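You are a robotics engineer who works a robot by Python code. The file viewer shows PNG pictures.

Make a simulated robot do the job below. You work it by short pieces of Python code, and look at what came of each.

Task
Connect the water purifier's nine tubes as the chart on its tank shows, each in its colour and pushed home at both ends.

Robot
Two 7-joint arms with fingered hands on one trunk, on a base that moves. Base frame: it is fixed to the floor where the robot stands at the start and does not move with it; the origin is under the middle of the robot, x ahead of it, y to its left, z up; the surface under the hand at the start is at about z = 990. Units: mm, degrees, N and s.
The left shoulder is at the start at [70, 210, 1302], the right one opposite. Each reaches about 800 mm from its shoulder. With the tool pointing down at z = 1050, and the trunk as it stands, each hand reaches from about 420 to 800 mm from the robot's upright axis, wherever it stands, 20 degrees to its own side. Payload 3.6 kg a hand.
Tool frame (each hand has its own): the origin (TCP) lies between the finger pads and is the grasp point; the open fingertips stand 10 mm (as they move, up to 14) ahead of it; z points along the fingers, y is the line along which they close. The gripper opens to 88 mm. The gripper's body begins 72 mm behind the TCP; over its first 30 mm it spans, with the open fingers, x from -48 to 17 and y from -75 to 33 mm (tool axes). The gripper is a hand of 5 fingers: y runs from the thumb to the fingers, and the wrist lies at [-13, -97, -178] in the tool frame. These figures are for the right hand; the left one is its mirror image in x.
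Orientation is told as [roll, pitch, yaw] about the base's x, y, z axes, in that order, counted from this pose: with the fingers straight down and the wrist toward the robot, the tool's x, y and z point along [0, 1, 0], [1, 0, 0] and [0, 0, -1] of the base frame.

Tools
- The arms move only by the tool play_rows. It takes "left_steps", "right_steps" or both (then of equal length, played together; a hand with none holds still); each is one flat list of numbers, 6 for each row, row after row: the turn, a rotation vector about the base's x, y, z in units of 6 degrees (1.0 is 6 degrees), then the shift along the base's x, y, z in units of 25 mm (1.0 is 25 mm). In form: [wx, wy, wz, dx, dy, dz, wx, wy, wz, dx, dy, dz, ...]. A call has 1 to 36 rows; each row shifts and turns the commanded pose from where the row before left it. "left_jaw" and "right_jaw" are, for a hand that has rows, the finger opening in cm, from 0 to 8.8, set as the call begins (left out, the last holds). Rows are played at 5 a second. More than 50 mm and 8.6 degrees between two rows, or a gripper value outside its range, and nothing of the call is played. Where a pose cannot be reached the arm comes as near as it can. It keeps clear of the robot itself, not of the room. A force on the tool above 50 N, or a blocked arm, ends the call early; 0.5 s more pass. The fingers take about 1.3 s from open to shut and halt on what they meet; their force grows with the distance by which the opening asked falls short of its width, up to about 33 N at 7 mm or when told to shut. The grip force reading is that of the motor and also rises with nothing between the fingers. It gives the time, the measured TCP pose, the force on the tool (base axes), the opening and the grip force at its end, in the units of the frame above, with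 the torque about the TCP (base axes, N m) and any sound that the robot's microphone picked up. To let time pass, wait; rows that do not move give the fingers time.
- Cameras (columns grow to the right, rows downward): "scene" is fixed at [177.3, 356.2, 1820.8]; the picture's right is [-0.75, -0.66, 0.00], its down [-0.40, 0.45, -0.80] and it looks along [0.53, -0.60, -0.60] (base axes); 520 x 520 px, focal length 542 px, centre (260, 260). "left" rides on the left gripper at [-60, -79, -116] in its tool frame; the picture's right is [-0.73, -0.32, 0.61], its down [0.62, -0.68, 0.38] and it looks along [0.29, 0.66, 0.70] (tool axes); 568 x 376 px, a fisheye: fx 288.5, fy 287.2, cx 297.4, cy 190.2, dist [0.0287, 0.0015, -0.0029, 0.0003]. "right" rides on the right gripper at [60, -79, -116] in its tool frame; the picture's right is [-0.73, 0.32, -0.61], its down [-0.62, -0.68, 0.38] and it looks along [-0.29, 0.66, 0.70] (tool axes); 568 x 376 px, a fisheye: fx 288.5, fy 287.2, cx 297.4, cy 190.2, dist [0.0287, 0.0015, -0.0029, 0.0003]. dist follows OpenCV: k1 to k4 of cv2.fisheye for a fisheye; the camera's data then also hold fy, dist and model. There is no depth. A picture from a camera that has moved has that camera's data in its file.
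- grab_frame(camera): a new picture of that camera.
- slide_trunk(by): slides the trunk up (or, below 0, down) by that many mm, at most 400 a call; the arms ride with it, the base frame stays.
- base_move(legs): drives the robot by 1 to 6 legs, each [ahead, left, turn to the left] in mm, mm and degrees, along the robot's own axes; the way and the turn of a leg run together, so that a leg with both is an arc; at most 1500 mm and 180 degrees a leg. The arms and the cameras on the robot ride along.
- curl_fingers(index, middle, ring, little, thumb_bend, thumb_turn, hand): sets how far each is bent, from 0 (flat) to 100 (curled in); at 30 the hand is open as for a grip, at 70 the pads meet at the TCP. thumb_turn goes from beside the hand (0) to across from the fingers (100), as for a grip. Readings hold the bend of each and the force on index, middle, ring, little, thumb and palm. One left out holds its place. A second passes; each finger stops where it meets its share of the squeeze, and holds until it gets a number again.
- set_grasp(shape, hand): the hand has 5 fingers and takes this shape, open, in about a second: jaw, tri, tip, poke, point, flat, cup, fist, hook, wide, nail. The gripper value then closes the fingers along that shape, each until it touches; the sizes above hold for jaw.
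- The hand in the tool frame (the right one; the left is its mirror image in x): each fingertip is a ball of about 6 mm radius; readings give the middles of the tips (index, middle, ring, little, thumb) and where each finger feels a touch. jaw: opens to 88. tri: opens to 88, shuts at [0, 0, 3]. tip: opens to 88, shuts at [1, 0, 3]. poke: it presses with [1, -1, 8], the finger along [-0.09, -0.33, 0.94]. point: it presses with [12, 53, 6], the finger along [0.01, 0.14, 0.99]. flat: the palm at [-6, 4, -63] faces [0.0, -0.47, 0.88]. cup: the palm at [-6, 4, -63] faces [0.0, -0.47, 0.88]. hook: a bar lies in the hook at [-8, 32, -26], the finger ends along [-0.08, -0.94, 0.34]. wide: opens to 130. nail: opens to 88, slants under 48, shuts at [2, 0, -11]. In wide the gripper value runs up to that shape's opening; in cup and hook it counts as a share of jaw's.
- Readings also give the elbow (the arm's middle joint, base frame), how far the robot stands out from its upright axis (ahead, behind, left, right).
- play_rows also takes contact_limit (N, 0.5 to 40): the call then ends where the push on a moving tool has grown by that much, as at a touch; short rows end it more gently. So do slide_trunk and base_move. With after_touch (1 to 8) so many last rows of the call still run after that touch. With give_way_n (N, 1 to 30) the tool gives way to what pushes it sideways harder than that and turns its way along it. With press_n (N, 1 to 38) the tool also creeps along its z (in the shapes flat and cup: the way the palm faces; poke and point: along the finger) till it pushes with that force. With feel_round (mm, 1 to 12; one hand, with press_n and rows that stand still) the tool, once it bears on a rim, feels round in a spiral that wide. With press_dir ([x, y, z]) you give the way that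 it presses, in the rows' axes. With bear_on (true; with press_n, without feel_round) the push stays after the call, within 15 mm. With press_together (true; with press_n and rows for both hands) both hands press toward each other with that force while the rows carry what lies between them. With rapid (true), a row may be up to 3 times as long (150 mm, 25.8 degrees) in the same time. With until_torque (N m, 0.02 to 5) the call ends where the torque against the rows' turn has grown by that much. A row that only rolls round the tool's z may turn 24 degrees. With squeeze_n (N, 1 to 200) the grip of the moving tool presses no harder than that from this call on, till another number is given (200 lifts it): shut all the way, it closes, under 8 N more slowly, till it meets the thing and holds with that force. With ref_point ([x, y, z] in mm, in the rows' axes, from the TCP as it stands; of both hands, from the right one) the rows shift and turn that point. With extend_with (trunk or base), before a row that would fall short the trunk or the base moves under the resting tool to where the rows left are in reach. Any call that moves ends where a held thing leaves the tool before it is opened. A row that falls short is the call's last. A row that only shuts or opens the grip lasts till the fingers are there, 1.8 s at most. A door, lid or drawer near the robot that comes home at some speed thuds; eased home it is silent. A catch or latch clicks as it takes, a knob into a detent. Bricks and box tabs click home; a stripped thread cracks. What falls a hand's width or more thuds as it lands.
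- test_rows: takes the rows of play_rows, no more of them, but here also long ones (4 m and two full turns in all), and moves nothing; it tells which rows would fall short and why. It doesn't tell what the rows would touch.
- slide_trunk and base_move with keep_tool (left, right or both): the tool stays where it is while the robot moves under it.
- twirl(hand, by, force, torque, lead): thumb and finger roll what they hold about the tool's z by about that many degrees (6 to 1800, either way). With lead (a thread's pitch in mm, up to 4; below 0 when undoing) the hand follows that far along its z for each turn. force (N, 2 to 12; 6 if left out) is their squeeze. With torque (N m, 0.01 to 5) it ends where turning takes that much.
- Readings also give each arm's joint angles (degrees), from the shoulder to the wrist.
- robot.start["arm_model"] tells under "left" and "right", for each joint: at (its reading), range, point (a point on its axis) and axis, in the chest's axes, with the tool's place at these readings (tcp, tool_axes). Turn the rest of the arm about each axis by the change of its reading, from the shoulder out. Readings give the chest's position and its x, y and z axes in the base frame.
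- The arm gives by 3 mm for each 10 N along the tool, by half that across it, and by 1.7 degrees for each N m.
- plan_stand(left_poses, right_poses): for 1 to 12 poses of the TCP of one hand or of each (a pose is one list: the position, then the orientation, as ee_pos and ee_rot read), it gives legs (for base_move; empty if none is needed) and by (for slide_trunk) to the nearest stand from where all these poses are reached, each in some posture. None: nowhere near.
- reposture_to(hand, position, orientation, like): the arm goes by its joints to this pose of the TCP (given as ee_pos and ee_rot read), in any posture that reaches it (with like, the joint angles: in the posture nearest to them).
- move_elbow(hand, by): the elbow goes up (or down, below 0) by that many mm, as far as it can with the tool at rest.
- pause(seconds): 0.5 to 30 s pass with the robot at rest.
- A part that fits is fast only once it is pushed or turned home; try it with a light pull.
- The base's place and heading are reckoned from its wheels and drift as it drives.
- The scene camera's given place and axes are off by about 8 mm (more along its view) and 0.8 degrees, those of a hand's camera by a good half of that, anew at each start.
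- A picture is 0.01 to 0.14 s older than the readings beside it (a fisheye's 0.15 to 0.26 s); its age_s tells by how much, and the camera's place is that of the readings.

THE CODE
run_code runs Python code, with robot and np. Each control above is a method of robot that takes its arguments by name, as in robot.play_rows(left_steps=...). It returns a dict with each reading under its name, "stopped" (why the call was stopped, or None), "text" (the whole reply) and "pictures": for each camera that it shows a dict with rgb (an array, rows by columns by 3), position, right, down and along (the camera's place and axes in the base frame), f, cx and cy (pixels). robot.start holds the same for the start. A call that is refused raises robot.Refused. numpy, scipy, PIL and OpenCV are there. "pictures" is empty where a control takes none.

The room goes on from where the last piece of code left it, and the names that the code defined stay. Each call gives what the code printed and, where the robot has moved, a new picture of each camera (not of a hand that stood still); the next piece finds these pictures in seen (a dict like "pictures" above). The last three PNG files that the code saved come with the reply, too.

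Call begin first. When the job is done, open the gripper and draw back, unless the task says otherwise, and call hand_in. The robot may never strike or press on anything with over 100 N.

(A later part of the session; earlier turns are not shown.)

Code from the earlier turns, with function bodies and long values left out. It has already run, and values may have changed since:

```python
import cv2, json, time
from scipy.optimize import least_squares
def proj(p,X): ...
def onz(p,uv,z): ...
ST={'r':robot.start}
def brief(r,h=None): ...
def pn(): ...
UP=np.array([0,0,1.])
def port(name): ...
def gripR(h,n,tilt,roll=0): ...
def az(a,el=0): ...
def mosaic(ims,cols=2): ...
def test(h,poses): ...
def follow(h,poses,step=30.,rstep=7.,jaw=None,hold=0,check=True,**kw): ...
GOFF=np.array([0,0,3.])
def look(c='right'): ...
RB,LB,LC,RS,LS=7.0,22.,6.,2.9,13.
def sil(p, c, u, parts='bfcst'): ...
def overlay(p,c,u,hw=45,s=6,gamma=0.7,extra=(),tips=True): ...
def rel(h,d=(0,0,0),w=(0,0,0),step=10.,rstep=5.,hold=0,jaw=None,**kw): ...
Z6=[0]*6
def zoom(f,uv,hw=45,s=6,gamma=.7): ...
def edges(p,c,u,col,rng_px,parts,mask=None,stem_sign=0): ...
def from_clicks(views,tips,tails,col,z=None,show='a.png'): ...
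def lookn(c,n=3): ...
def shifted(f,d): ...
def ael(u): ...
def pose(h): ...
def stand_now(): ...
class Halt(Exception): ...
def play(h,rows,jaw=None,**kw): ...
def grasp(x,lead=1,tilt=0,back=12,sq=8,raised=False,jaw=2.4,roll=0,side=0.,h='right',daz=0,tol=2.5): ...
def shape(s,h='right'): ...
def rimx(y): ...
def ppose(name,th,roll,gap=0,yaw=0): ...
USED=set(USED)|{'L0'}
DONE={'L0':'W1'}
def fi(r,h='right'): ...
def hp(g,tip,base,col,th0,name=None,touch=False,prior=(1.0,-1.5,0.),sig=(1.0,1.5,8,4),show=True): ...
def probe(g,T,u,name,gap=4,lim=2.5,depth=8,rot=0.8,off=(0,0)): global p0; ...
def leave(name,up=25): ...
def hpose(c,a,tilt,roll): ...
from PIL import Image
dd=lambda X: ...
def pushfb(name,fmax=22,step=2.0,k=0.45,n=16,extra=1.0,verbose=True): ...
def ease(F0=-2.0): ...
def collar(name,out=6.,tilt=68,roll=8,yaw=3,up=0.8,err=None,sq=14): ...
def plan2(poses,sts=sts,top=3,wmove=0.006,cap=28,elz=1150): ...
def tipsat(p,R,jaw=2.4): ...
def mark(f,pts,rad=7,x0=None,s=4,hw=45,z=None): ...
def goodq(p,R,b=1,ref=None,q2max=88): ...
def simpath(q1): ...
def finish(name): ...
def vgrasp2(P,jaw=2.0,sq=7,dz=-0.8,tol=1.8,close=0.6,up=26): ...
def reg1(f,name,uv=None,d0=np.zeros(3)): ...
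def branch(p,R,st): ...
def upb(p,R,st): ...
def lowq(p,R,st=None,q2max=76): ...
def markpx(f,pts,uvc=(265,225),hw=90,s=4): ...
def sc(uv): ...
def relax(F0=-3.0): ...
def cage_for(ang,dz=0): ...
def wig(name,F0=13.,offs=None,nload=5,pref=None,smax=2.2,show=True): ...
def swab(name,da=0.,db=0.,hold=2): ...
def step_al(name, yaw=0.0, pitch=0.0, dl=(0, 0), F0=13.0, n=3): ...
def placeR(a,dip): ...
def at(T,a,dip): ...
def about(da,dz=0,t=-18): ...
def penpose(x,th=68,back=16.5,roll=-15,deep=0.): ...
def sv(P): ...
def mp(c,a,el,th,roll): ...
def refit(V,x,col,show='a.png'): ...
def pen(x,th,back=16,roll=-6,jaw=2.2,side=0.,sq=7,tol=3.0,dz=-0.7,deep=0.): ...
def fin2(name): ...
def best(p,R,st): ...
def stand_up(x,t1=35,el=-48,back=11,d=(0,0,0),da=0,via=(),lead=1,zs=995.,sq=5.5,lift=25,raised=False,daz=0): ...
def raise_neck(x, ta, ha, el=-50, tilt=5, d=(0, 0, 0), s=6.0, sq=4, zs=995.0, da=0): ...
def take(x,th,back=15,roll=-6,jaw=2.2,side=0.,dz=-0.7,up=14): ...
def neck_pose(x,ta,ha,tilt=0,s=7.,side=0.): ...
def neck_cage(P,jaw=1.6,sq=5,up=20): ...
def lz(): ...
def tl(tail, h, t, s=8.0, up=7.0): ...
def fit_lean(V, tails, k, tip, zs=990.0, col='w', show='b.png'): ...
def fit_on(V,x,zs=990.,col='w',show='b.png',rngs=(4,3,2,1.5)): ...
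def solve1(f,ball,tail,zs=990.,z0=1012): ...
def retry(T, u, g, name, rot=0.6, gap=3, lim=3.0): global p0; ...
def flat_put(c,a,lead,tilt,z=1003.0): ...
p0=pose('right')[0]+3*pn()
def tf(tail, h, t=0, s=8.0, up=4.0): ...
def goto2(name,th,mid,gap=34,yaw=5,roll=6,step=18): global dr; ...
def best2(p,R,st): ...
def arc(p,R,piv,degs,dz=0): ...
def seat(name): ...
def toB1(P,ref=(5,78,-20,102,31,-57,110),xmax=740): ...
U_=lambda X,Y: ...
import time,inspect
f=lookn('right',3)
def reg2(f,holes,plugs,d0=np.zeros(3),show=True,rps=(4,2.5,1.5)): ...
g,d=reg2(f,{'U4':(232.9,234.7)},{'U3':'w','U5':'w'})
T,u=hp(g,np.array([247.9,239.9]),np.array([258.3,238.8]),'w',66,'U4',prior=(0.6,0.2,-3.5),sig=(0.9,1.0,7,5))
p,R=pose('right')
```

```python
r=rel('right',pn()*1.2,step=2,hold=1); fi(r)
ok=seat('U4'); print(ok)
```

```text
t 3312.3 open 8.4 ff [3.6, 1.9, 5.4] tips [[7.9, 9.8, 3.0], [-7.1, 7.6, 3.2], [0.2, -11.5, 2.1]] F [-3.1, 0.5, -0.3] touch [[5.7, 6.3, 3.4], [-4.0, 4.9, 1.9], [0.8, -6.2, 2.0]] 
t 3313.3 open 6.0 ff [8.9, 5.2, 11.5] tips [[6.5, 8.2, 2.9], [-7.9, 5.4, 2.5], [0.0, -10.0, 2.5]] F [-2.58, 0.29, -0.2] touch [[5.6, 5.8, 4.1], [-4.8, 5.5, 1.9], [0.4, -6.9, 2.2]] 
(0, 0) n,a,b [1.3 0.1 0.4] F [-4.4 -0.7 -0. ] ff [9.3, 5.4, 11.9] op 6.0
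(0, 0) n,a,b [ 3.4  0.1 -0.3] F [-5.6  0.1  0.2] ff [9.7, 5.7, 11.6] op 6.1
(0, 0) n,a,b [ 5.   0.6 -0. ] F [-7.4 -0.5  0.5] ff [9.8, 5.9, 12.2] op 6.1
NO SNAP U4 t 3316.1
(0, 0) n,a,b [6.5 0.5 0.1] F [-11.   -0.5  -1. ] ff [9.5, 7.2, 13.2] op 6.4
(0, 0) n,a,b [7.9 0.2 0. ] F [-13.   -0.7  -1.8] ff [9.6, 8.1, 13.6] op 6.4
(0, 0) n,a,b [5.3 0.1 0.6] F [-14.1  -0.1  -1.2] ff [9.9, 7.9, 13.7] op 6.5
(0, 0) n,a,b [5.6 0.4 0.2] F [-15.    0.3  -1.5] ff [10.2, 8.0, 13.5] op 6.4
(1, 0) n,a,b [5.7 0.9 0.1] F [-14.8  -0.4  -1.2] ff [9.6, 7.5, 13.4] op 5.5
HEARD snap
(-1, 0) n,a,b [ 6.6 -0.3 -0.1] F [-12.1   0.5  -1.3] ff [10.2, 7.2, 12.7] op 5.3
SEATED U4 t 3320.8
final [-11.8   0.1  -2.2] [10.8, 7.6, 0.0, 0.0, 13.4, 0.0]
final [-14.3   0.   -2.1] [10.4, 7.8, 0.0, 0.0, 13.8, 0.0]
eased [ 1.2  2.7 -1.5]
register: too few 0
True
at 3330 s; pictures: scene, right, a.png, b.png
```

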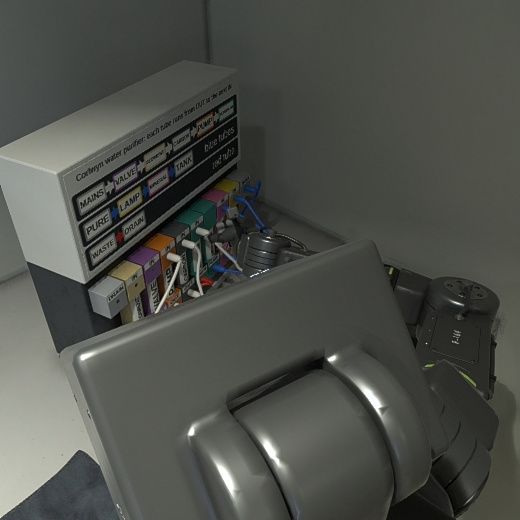

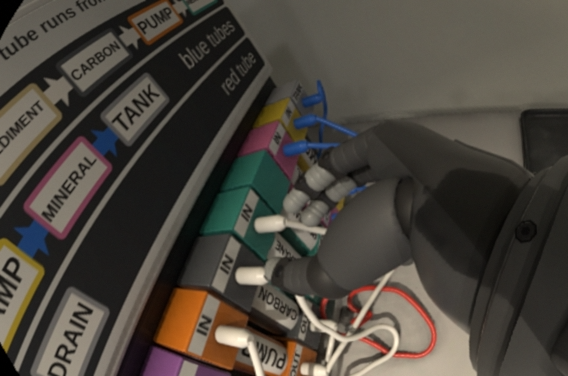

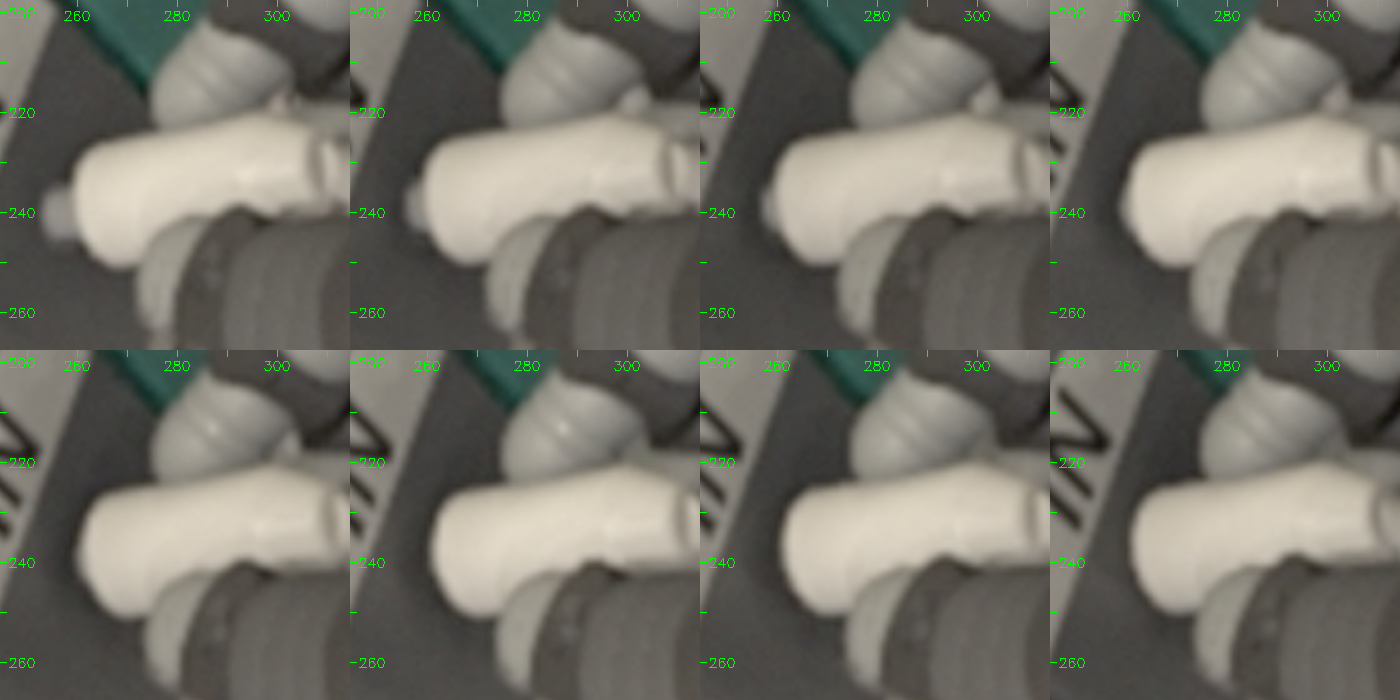

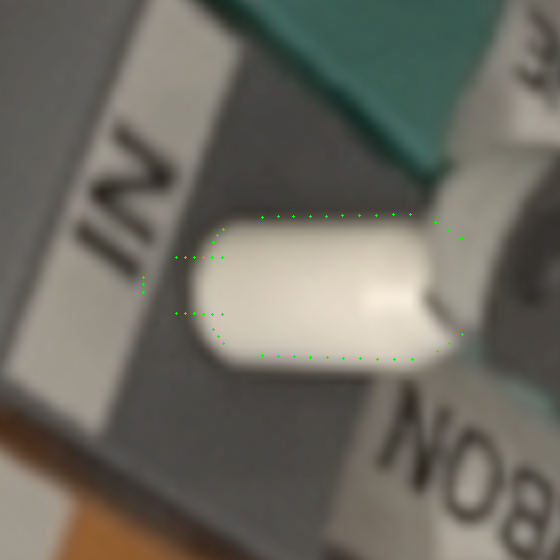

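```python
print(USED,DONE); print(pose('right'))
import types
names=[k for k,v in globals().items() if isinstance(v,types.FunctionType)]
print(names)
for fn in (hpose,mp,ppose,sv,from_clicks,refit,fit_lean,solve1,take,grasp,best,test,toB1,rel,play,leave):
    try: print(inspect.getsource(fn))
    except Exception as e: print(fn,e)
```

```text
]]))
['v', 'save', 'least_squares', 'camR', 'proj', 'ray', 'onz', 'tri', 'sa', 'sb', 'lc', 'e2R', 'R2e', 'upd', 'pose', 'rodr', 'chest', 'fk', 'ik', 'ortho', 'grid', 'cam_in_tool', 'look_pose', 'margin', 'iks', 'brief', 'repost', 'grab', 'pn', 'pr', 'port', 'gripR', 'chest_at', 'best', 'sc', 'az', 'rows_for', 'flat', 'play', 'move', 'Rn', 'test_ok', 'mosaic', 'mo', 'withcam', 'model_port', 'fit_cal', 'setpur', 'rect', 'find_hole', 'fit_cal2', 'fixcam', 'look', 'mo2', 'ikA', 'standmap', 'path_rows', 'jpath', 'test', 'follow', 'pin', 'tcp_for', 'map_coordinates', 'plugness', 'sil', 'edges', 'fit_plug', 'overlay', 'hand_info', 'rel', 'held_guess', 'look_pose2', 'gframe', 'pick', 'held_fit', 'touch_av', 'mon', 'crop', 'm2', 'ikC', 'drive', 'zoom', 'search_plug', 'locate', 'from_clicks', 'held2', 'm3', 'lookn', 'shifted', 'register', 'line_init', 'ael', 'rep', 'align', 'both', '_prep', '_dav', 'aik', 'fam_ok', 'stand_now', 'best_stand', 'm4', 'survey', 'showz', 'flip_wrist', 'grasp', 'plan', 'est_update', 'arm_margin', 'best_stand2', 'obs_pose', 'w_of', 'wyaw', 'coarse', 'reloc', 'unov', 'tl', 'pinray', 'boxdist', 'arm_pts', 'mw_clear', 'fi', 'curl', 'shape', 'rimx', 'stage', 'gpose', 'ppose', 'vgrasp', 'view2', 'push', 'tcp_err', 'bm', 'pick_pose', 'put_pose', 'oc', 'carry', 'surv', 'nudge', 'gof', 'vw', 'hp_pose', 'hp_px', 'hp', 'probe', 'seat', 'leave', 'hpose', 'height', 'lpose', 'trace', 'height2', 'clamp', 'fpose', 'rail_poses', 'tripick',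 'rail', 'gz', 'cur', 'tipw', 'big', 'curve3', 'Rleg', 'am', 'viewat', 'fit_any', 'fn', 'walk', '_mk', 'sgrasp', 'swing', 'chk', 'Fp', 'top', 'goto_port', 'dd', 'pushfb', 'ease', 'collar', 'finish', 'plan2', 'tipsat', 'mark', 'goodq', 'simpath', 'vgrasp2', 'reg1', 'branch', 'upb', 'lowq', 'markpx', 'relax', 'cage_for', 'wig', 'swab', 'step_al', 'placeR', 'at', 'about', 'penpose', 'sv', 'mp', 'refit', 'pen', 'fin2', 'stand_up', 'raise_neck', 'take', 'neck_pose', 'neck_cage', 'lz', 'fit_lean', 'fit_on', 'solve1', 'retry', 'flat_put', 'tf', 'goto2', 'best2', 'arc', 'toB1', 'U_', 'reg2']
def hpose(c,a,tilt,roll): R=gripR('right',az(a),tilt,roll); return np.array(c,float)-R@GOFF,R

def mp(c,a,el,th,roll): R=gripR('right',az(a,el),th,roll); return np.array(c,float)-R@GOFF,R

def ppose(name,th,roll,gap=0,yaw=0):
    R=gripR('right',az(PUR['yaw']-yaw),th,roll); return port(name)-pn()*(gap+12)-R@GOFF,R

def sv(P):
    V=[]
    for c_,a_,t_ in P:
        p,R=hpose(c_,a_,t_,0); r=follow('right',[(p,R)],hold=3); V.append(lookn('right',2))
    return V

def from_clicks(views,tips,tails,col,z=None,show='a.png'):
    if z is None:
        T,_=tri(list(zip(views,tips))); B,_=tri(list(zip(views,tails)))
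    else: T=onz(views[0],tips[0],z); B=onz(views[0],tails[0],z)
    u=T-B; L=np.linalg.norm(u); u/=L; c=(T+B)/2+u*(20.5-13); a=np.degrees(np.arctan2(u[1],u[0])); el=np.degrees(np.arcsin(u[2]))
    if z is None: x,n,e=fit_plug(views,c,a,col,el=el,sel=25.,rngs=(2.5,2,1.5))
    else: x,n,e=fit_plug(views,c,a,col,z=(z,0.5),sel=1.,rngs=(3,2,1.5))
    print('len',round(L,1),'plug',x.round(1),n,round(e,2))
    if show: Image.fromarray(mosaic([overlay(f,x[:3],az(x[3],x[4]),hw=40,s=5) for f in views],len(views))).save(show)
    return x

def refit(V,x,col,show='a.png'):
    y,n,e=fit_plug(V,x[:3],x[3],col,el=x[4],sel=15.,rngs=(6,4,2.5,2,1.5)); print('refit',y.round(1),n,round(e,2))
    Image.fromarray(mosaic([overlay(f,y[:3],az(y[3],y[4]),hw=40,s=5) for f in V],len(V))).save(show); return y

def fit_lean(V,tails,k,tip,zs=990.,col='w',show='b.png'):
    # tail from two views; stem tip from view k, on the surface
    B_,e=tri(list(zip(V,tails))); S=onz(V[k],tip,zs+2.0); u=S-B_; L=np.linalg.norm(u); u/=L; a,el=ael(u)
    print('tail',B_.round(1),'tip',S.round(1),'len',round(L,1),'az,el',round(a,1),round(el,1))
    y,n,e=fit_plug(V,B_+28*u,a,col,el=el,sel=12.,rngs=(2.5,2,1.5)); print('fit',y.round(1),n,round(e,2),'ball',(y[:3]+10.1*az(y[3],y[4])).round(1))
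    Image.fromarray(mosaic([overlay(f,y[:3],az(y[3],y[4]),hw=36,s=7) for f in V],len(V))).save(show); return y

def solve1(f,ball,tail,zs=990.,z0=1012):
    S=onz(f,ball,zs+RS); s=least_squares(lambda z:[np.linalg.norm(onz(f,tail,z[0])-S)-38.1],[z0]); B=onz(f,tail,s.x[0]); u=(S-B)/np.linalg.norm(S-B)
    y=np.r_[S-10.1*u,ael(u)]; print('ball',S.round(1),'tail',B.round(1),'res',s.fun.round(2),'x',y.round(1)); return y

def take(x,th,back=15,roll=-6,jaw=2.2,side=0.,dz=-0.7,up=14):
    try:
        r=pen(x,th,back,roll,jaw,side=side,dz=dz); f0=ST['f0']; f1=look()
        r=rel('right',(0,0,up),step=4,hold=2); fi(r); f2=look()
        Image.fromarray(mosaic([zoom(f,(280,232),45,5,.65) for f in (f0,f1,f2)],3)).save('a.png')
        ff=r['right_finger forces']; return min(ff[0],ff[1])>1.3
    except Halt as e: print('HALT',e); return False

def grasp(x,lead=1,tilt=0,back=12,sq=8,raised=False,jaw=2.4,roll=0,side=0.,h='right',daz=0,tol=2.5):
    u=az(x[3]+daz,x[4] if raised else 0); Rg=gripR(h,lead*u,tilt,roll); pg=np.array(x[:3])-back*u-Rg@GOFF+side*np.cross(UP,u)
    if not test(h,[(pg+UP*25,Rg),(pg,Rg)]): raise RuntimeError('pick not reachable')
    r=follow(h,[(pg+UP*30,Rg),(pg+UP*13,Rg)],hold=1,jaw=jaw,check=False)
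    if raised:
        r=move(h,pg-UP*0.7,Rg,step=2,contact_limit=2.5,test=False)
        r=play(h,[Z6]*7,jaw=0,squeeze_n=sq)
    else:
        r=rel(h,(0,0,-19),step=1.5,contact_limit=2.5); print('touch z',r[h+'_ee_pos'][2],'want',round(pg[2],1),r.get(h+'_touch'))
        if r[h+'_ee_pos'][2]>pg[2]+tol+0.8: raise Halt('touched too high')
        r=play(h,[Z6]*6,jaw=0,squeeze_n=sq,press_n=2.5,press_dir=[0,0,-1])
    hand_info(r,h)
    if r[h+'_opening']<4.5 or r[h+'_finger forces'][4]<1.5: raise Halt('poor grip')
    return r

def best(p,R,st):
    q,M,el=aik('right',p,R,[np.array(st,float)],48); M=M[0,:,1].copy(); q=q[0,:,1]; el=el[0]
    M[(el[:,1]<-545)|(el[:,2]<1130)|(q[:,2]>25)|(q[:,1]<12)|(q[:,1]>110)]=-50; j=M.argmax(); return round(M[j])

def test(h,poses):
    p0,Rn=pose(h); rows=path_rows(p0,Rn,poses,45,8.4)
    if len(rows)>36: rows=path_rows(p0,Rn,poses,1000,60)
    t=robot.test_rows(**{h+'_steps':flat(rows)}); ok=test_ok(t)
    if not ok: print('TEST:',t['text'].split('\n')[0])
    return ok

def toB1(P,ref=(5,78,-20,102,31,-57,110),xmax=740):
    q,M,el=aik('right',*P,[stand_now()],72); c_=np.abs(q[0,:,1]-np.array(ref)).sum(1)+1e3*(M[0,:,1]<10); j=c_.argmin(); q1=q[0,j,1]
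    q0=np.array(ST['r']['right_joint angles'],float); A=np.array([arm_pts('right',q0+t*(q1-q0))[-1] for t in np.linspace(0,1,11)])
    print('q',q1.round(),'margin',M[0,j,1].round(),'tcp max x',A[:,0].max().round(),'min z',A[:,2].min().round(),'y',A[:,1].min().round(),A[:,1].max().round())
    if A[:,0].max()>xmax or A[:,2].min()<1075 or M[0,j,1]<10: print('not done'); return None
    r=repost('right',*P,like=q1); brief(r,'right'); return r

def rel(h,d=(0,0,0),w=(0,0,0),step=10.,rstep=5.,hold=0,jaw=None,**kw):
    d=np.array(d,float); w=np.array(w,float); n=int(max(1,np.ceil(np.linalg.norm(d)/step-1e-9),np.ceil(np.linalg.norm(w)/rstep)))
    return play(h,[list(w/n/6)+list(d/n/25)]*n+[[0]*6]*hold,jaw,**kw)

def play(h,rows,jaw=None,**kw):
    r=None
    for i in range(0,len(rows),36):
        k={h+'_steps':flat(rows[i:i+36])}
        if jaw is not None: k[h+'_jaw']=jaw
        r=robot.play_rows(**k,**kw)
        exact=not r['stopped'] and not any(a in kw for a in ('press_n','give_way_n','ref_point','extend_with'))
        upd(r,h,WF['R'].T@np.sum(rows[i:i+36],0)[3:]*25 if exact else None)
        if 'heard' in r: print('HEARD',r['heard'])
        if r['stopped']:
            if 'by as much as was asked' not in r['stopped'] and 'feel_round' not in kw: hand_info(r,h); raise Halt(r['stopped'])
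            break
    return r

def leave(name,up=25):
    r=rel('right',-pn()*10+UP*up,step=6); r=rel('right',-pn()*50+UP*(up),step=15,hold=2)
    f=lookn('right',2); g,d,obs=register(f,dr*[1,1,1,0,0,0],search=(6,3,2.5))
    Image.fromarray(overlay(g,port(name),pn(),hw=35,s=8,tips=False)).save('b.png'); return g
at 3330 s; pictures: none, as the robot has not moved
```

```python
print(USED,DONE); print(pose('right'))
```

```text
{'L6', 'U4', 'U5', 'U7', 'L4', 'L1', 'U9', 'L7', 'U3', 'U8', 'L2', 'L3', 'L8', 'L0', 'L5'} {'L0': 'W1', 'L8': True, 'U9': True, 'L7': True, 'L6': True, 'U8': True, 'U7': True, 'L5': True, 'L4': True, 'L3': True, 'U5': True, 'U3': True, 'L2': True, 'L1': True, 'U4': True}
(array([ 803.41, -228.97, 1240.39]), array([[ 0.39,  0.16,  0.91],
       [-0.04, -0.98,  0.19],
       [ 0.92, -0.11, -0.38]]))
at 3330 s; pictures: none, as the robot has not moved
```

```python
P=[hpose((700,-260,1245),14,55,0),hpose((640,-300,1190),35,35,0)]
r=follow('right',P,hold=3,squeeze_n=200); brief(r,'right')
f=lookn('right',2); Image.fromarray(zoom(f,(284,188),188,3,.7)).save('a.png')
fl=lookn('left',3); Image.fromarray(cv2.resize(fl['rgb'][130:376,280:568],None,fx=4,fy=4,interpolation=cv2.INTER_CUBIC)).save('b.png')
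```

```text
right pos [617.3, -319.3, 1194.3] rot [35.3, 0.2, -57.2] F [-1.3, -0.6, -0.2] open 29.3 grip 0.0 q [6.9, 117.4, -45.6, 105.4, 29.1, -8.9, 141.2] elbow [244.8, -239.0, 1509.0]
stopped None base [181.4, 256.2, -1.8] out [479.0, 267.0, 559.0, 625.0] chest [184.5, 253.9, 1386.8]
at 3333 s; pictures: scene, right, a.png, b.png
```

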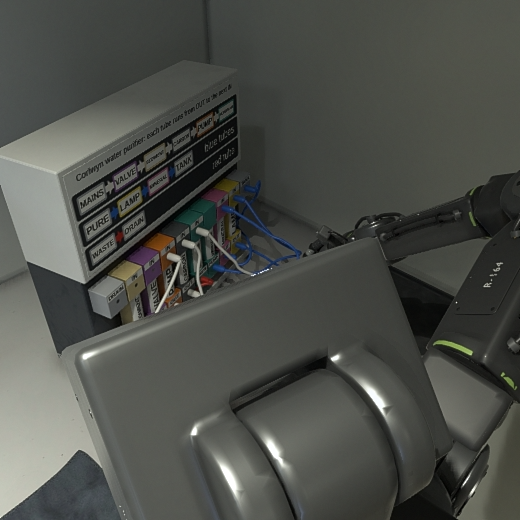

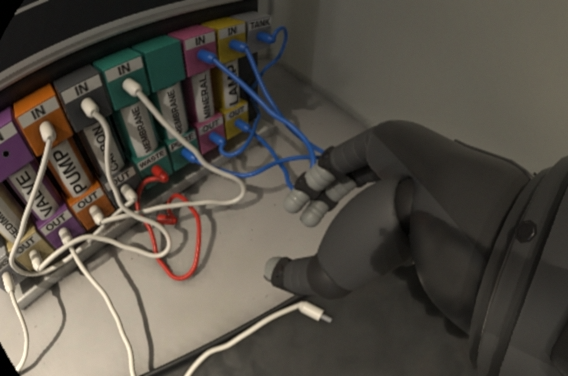

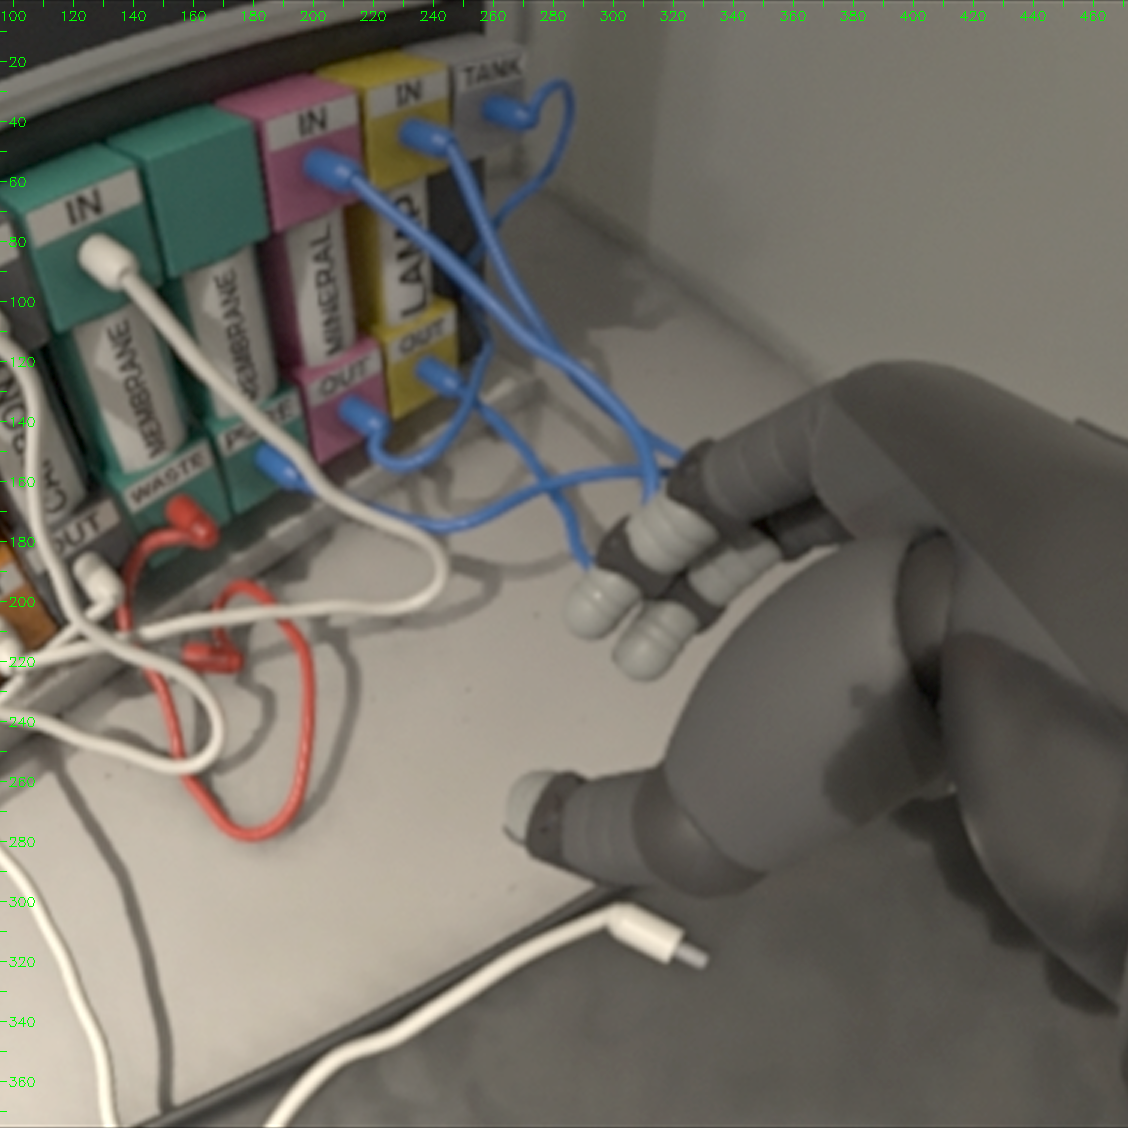

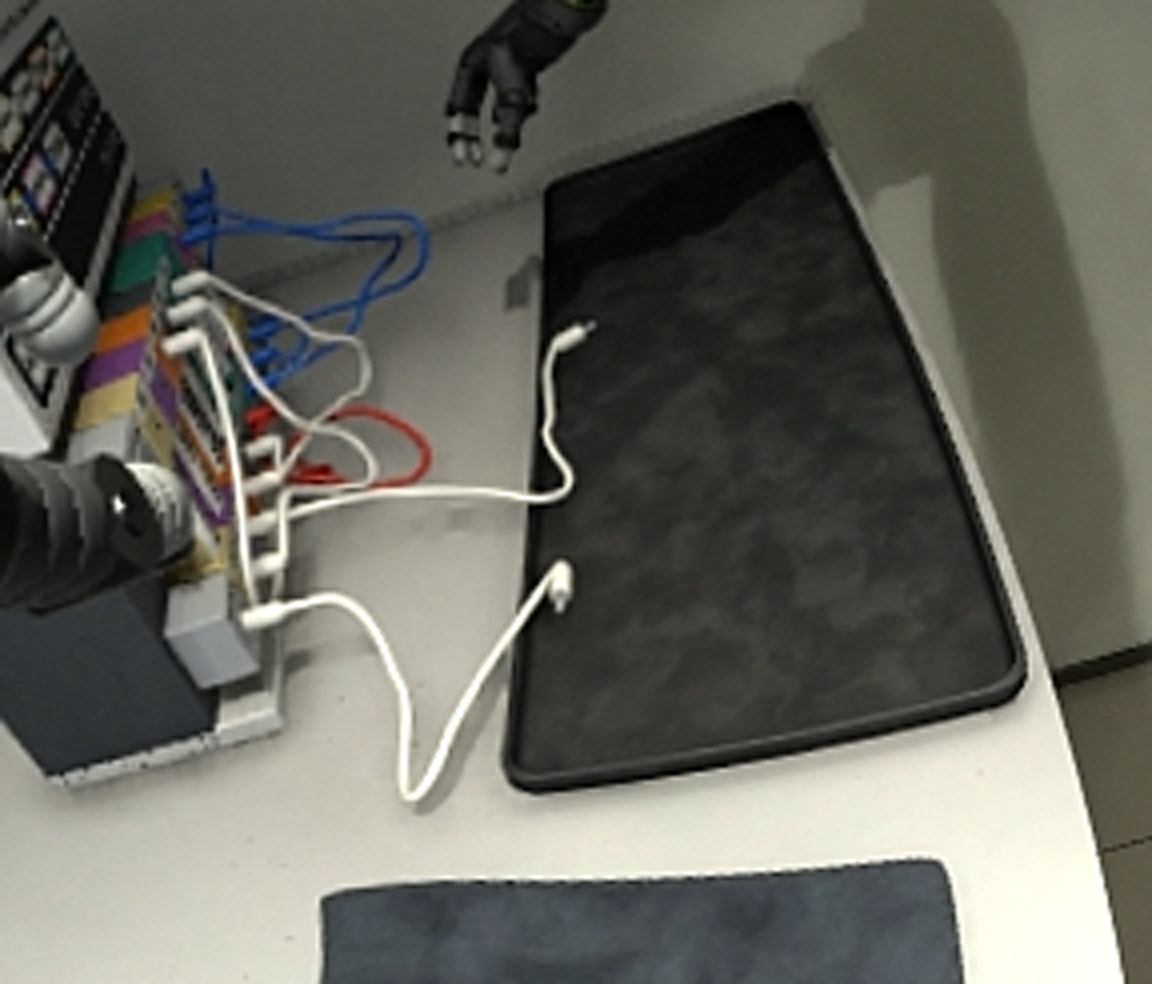

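```python
A=onz(f,(299,302),1002); B=onz(f,(331,320),1002); print(A,B,ael(B-A))
c=(A+B)/2
V=sv([((c[0]-15,c[1]+5,1090),40,15),((c[0]+0,c[1]-10,1060),30,5)])
ims=[]
for v_ in V:
    uv=proj(v_,c)[0]; print(uv, proj(v_,A), proj(v_,B)); ims.append(zoom(v_,uv,50,6,.7))
Image.fromarray(mosaic(ims,2)).save('a.png')
```

```text
[ 654.74 -333.99 1002.  ] [ 615.75 -349.84 1002.  ] (np.float64(-157.88499333615897), np.float64(0.0))
[247.61 261.31] [[229.41 243.11]] [[266.31 279.4 ]]
[236.49 267.57] [[212.85 247.52]] [[259.78 286.48]]
at 3336 s; pictures: scene, right, a.png
```

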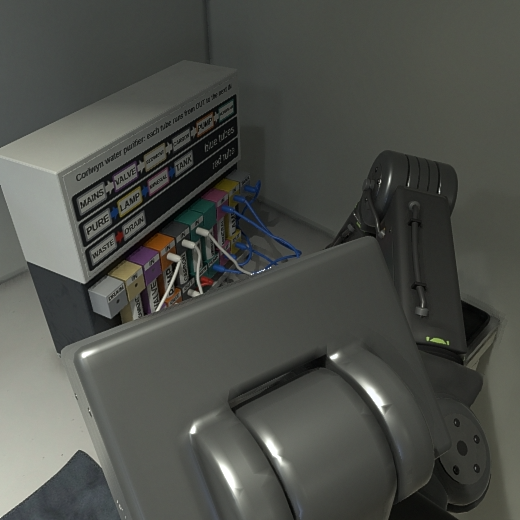

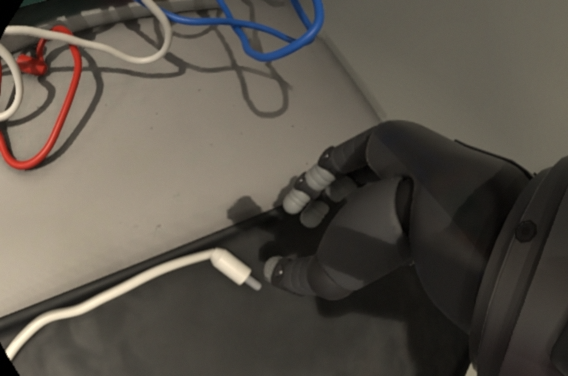

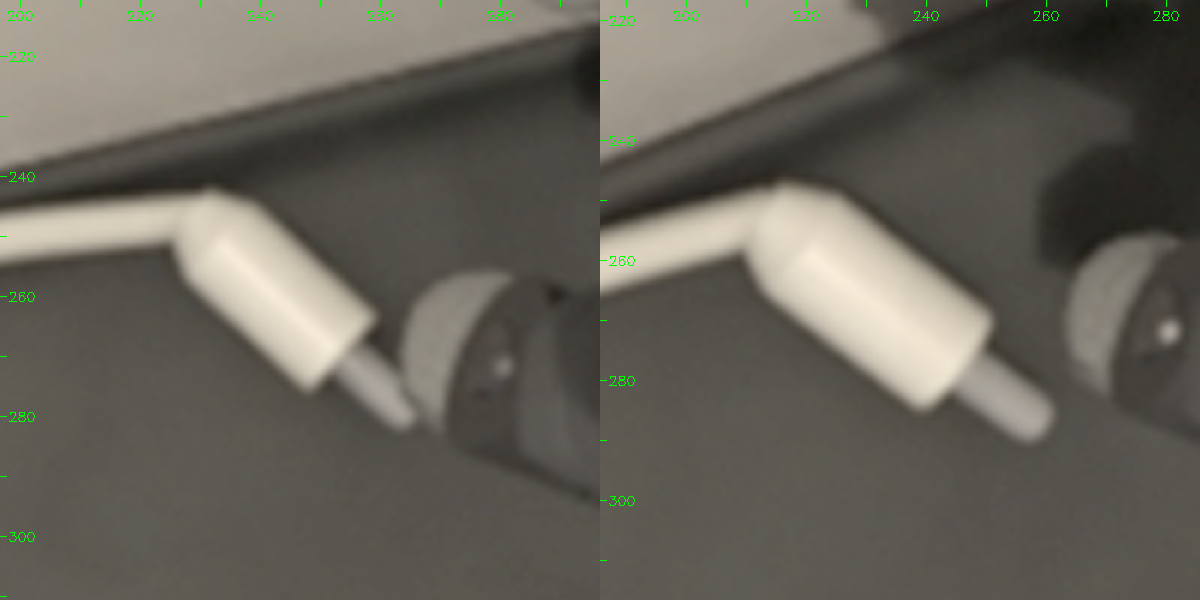

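```python
x=from_clicks(V[::-1],[(260,288.3),(265.3,281.3)],[(212,250.5),(227.5,246.5)],'w',z=1001.5)
print(RB,RS,LB,LS,GOFF,rimx(-335))
u=az(x[3]); Rg=gripR('right',-u,3,0); pg=x[:3]-11*u-Rg@GOFF
print(best(pg,Rg,stand_now()), stand_now())
print(test('right',[(pg+UP*30,Rg),(pg,Rg)]))
```

```text
len 42.2 plug [ 627.2 -343.9 1001.4 -155.4   -0. ] [47, 47] 0.21
7.0 2.9 22.0 13.0 [0. 0. 3.] 662.6
34 [ 184.49  258.53    0.12 1387.1 ]
True
at 3336 s; pictures: scene, a.png
```

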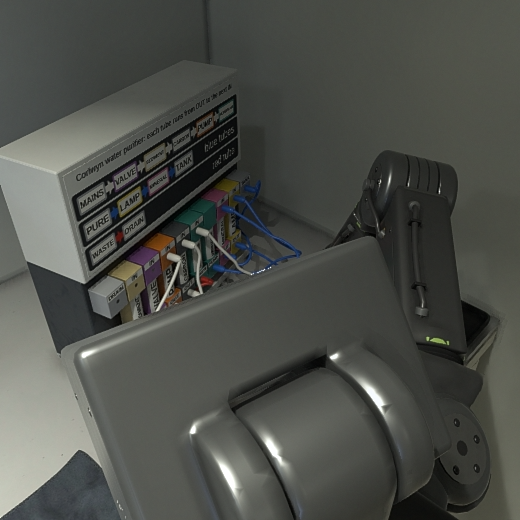

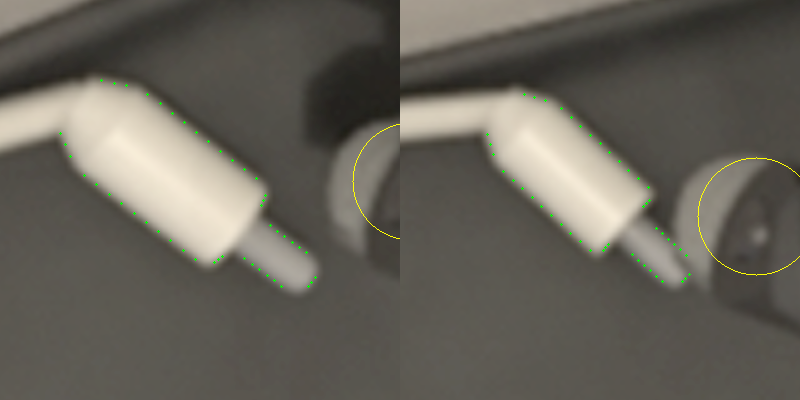

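```python
play('right',[Z6],squeeze_n=200); shape('tip')
try:
    r=grasp(x,lead=-1,tilt=3,back=10.5,sq=6,jaw=2.0); f0=look()
    r=rel('right',(0,0,25),step=6,hold=2); fi(r); f1=look()
    Image.fromarray(mosaic([zoom(f,(280,235),50,6,.7) for f in (f0,f1)],2)).save('a.png')
except Halt as e: print('HALT',e)
```

```text
touch z 1006.2 want 1004.4 [[1.9, 17.1, 9.7], None, None, None, None]
pos [612.7, -357.3, 1006.8] rot [3.2, 0.0, -67.8] F [0.44, -0.73, 2.1] M [-0.04, -0.01, -0.03] open 4.0 grip 5.7 ff [9.6, 0.1, 0.0, 0.0, 7.1, 0.0] tips [[0.2, 10.5, 3.8], [-7.2, -2.9, -48.8], [0.5, -12.2, 2.7]] stop None [('right_touch', [[2.3, 8.1, 6.4], None, None, None, [0.6, -6.1, 2.7]])]
HALT poor grip
at 3343 s; pictures: scene, right
```

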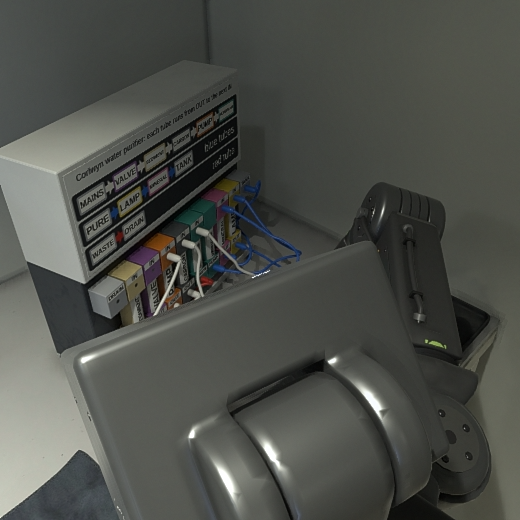

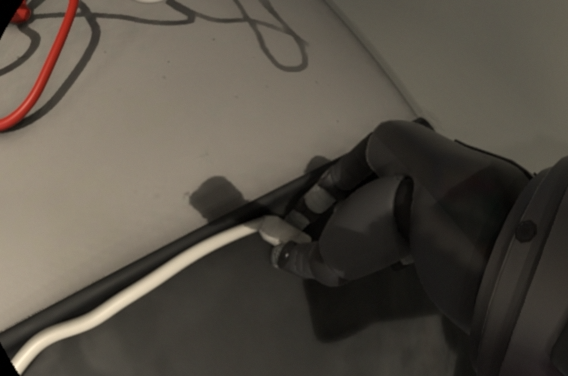

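```python
f0=look()
r=rel('right',(0,0,22),step=6,hold=2); fi(r); f1=look()
Image.fromarray(mosaic([zoom(f,(280,235),50,6,.5) for f in (f0,f1)],2)).save('a.png')
```

```text
t 3344.5 open 3.9 ff [7.0, 0.0, 7.1] tips [[0.2, 10.5, 3.8], [-7.0, -2.0, -49.1], [0.5, -12.2, 2.7]] F [0.22, 0.07, -0.04] touch [[1.4, 6.2, 3.5], [-0.5, -7.8, 2.9]]
at 3345 s; pictures: scene, right, a.png
```

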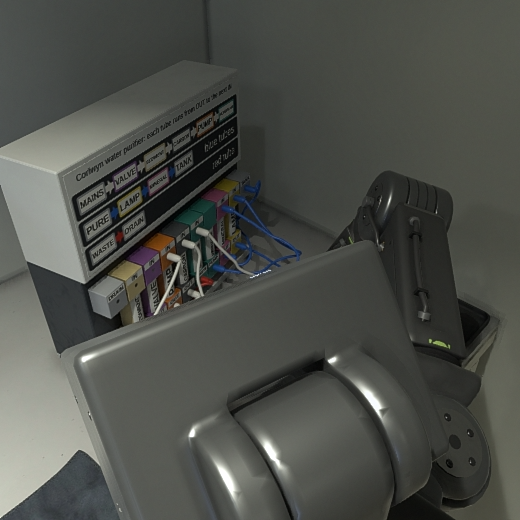

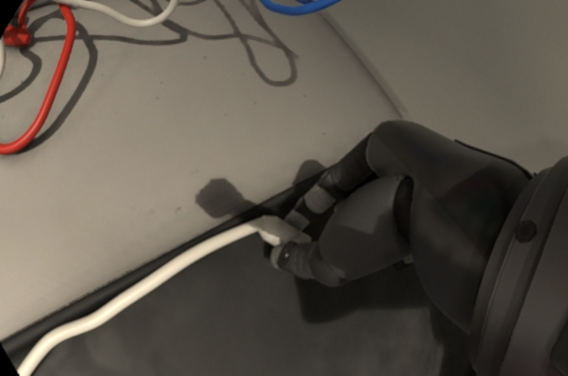

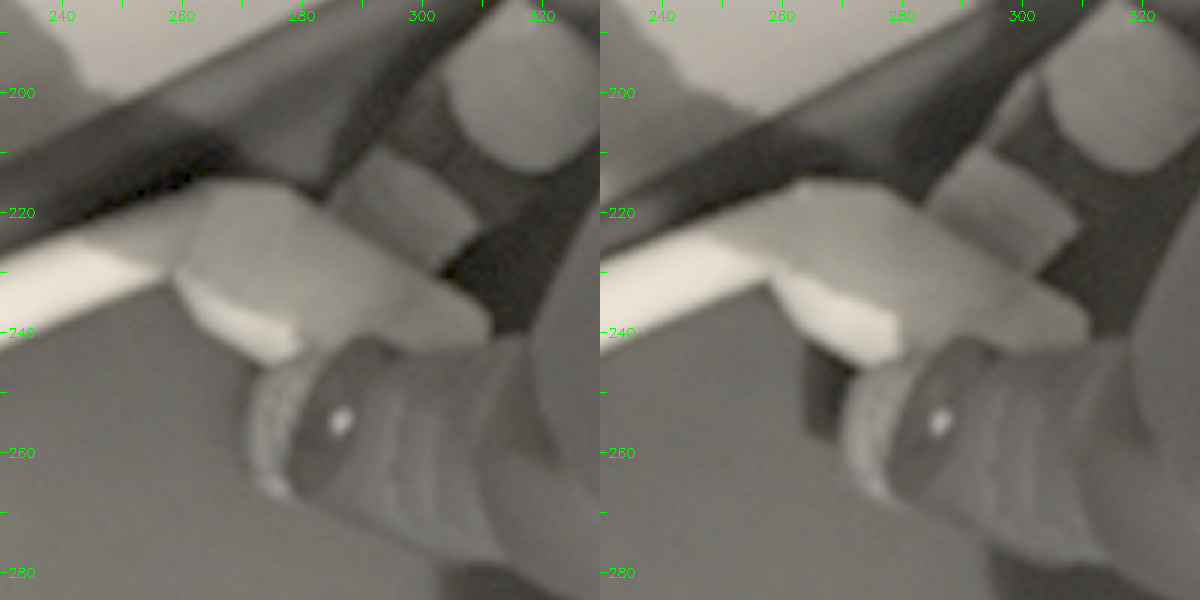

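```python
def ov(fn='b.png',box=(130,376,280,568),s=4):
    fl=lookn('left',3); Image.fromarray(cv2.resize(fl['rgb'][box[0]:box[1],box[2]:box[3]],None,fx=s,fy=s,interpolation=cv2.INTER_CUBIC)).save(fn); return fl
P=[hpose((635,-310,1060),40,0,0),hpose((655,-225,1115),70,-4,0),hpose((695,-140,1170),120,-12,0)]
r=follow('right',P,step=20,rstep=6,hold=2); fi(r); brief(r,'right')
fl=ov()
```

```text
t 3348.8 open 3.8 ff [6.7, 0.0, 6.9] tips [[0.5, 10.2, 4.2], [-7.0, -2.0, -49.1], [0.5, -12.2, 2.7]] F [0.25, 0.31, 0.23] touch [[0.0, 6.2, 5.0], [-0.7, -8.1, 2.4]] 
right pos [677.7, -159.2, 1172.4] rot [-12.3, -0.1, 28.5] F [-0.2, -0.4, 0.0] open 3.8 grip 6.2 q [-30.0, 134.9, -10.3, 107.2, 9.8, 4.7, 93.5] elbow [371.9, -182.1, 1559.6]
stopped None base [181.4, 256.2, -1.8] out [543.0, 267.0, 560.0, 503.0] chest [185.4, 255.0, 1387.2]
at 3349 s; pictures: scene, right, b.png
```

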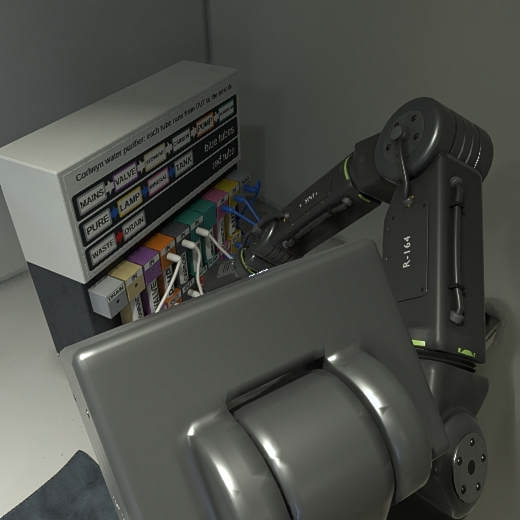

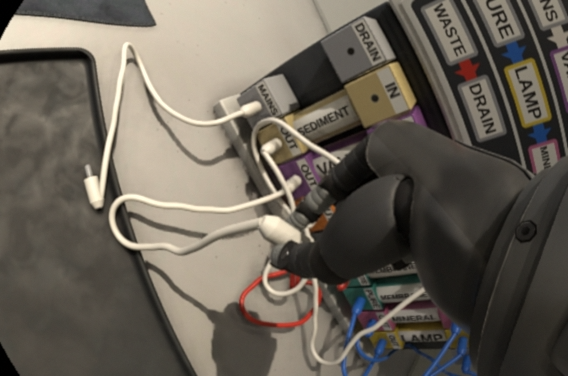

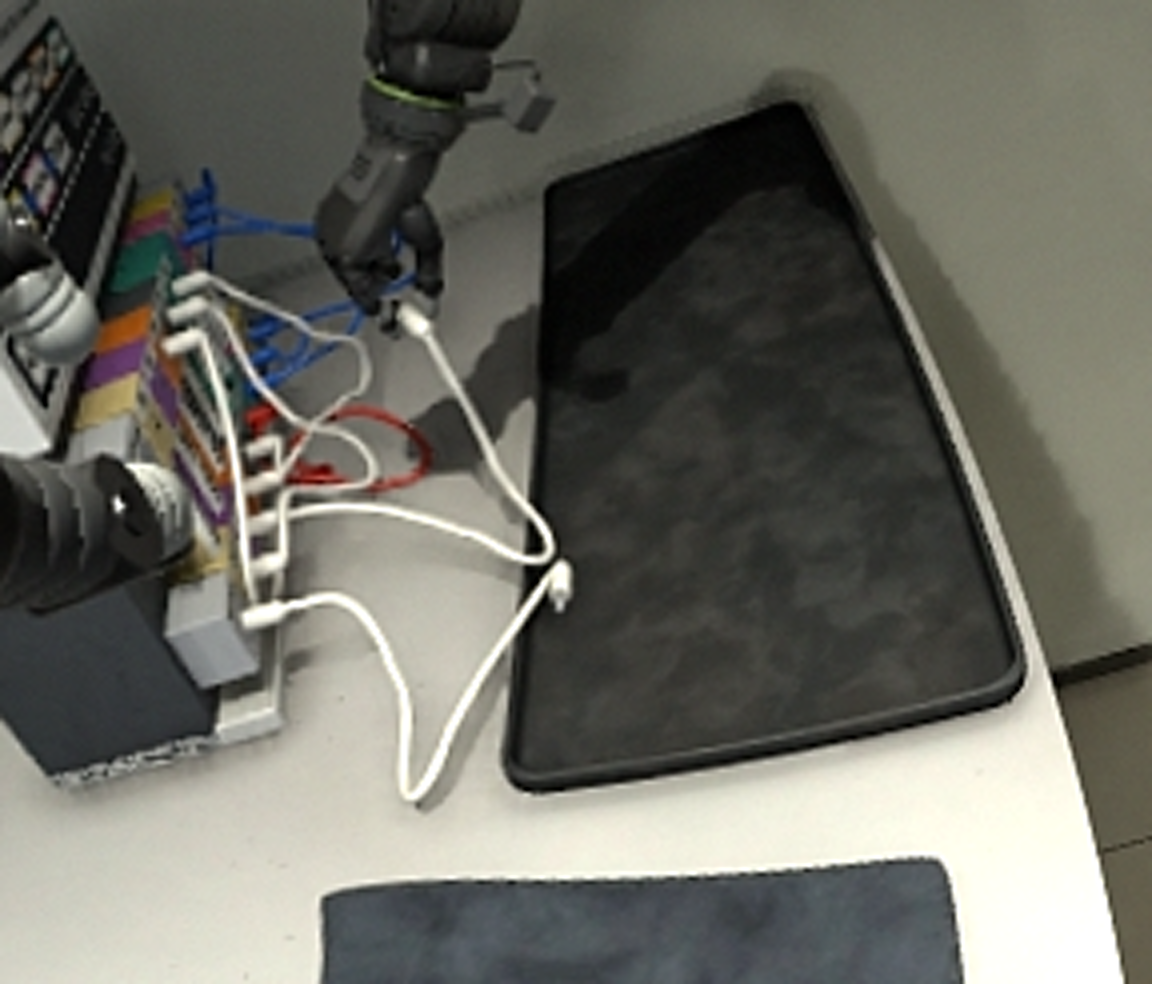

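```python
P=[hpose((718,-60,1168),160,-18,0),hpose((742,0,1110),188,-20,0)]
r=follow('right',P,step=15,rstep=6,hold=2); fi(r); brief(r,'right')
fl=ov()
```

```text
t 3352.7 open 3.8 ff [6.7, 0.0, 6.7] tips [[-0.2, 8.5, 3.8], [-7.0, -2.0, -49.1], [0.5, -12.2, 2.7]] F [0.06, 0.06, -0.25] touch [[0.3, 6.1, 5.0], [-0.3, -8.7, 4.0]] 
right pos [729.1, -22.3, 1113.2] rot [-19.9, -0.5, 96.1] F [0.3, 0.0, 0.1] open 3.8 grip 6.8 q [-66.0, 133.8, 30.0, 84.3, -7.1, 39.5, 53.8] elbow [454.8, -176.5, 1456.8]
stopped None base [181.4, 256.2, -1.8] out [584.0, 267.0, 560.0, 496.0] chest [185.9, 255.3, 1386.7]
at 3353 s; pictures: scene, right, b.png
```

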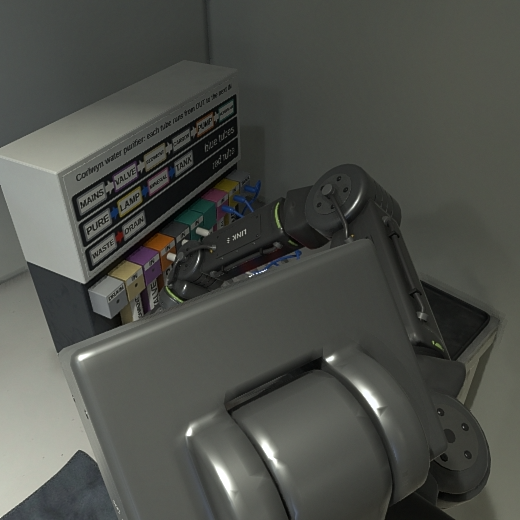

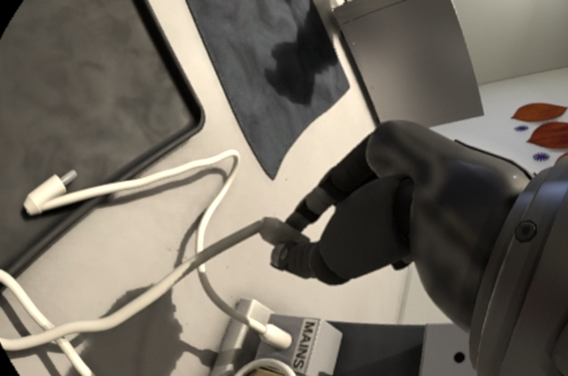

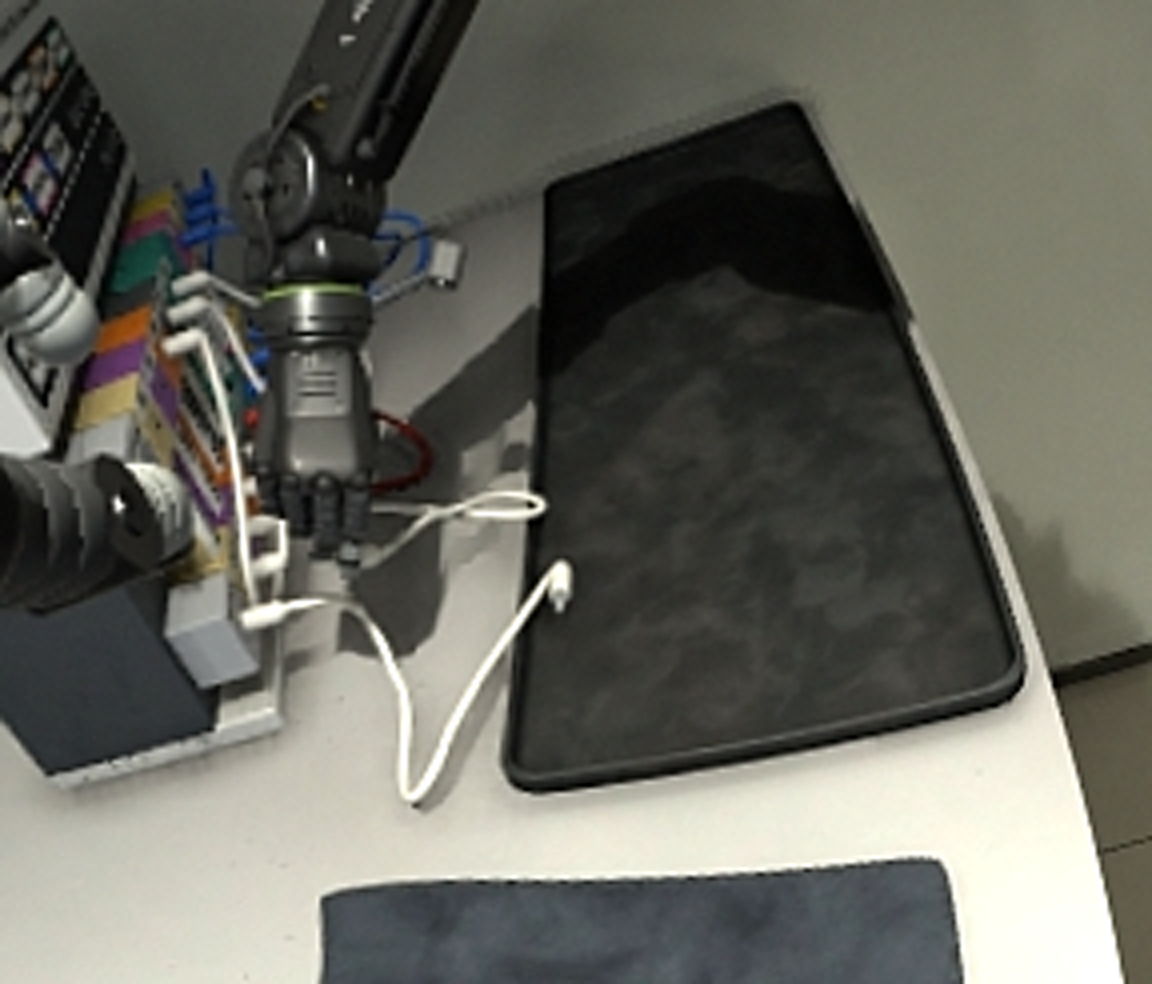

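```python
P=[hpose((770,22,1075),195,-18,0),hpose((783,27,1040),198,-16,0)]
r=follow('right',P,step=8,rstep=4,hold=3); fi(r); brief(r,'right')
f=lookn('right',2); Image.fromarray(zoom(f,(220,250),110,5,.7)).save('a.png')
fl=ov()
```

```text
TEST: right hand would fall short: row 2, 3 (row 2: joint 1, 2 at its end (1 is at the shoulder); short by 27.0 mm and 4.0 degrees; another posture of the arm reaches the last pose; with extend_with the robot looks for a place from which the rows are in reach)
Traceback (most recent call last):
  File "code643", line 2, in <module>
    r=follow('right',P,step=8,rstep=4,hold=3); fi(r); brief(r,'right')
  File "code22", line 16, in follow
    if check and not test(h,poses): raise RuntimeError('not reachable')
                                    ^^^^^^^^^^^^^^^^^^^^^^^^^^^^^^^^^^^
RuntimeError: not reachable
at 3353 s; pictures: scene
```

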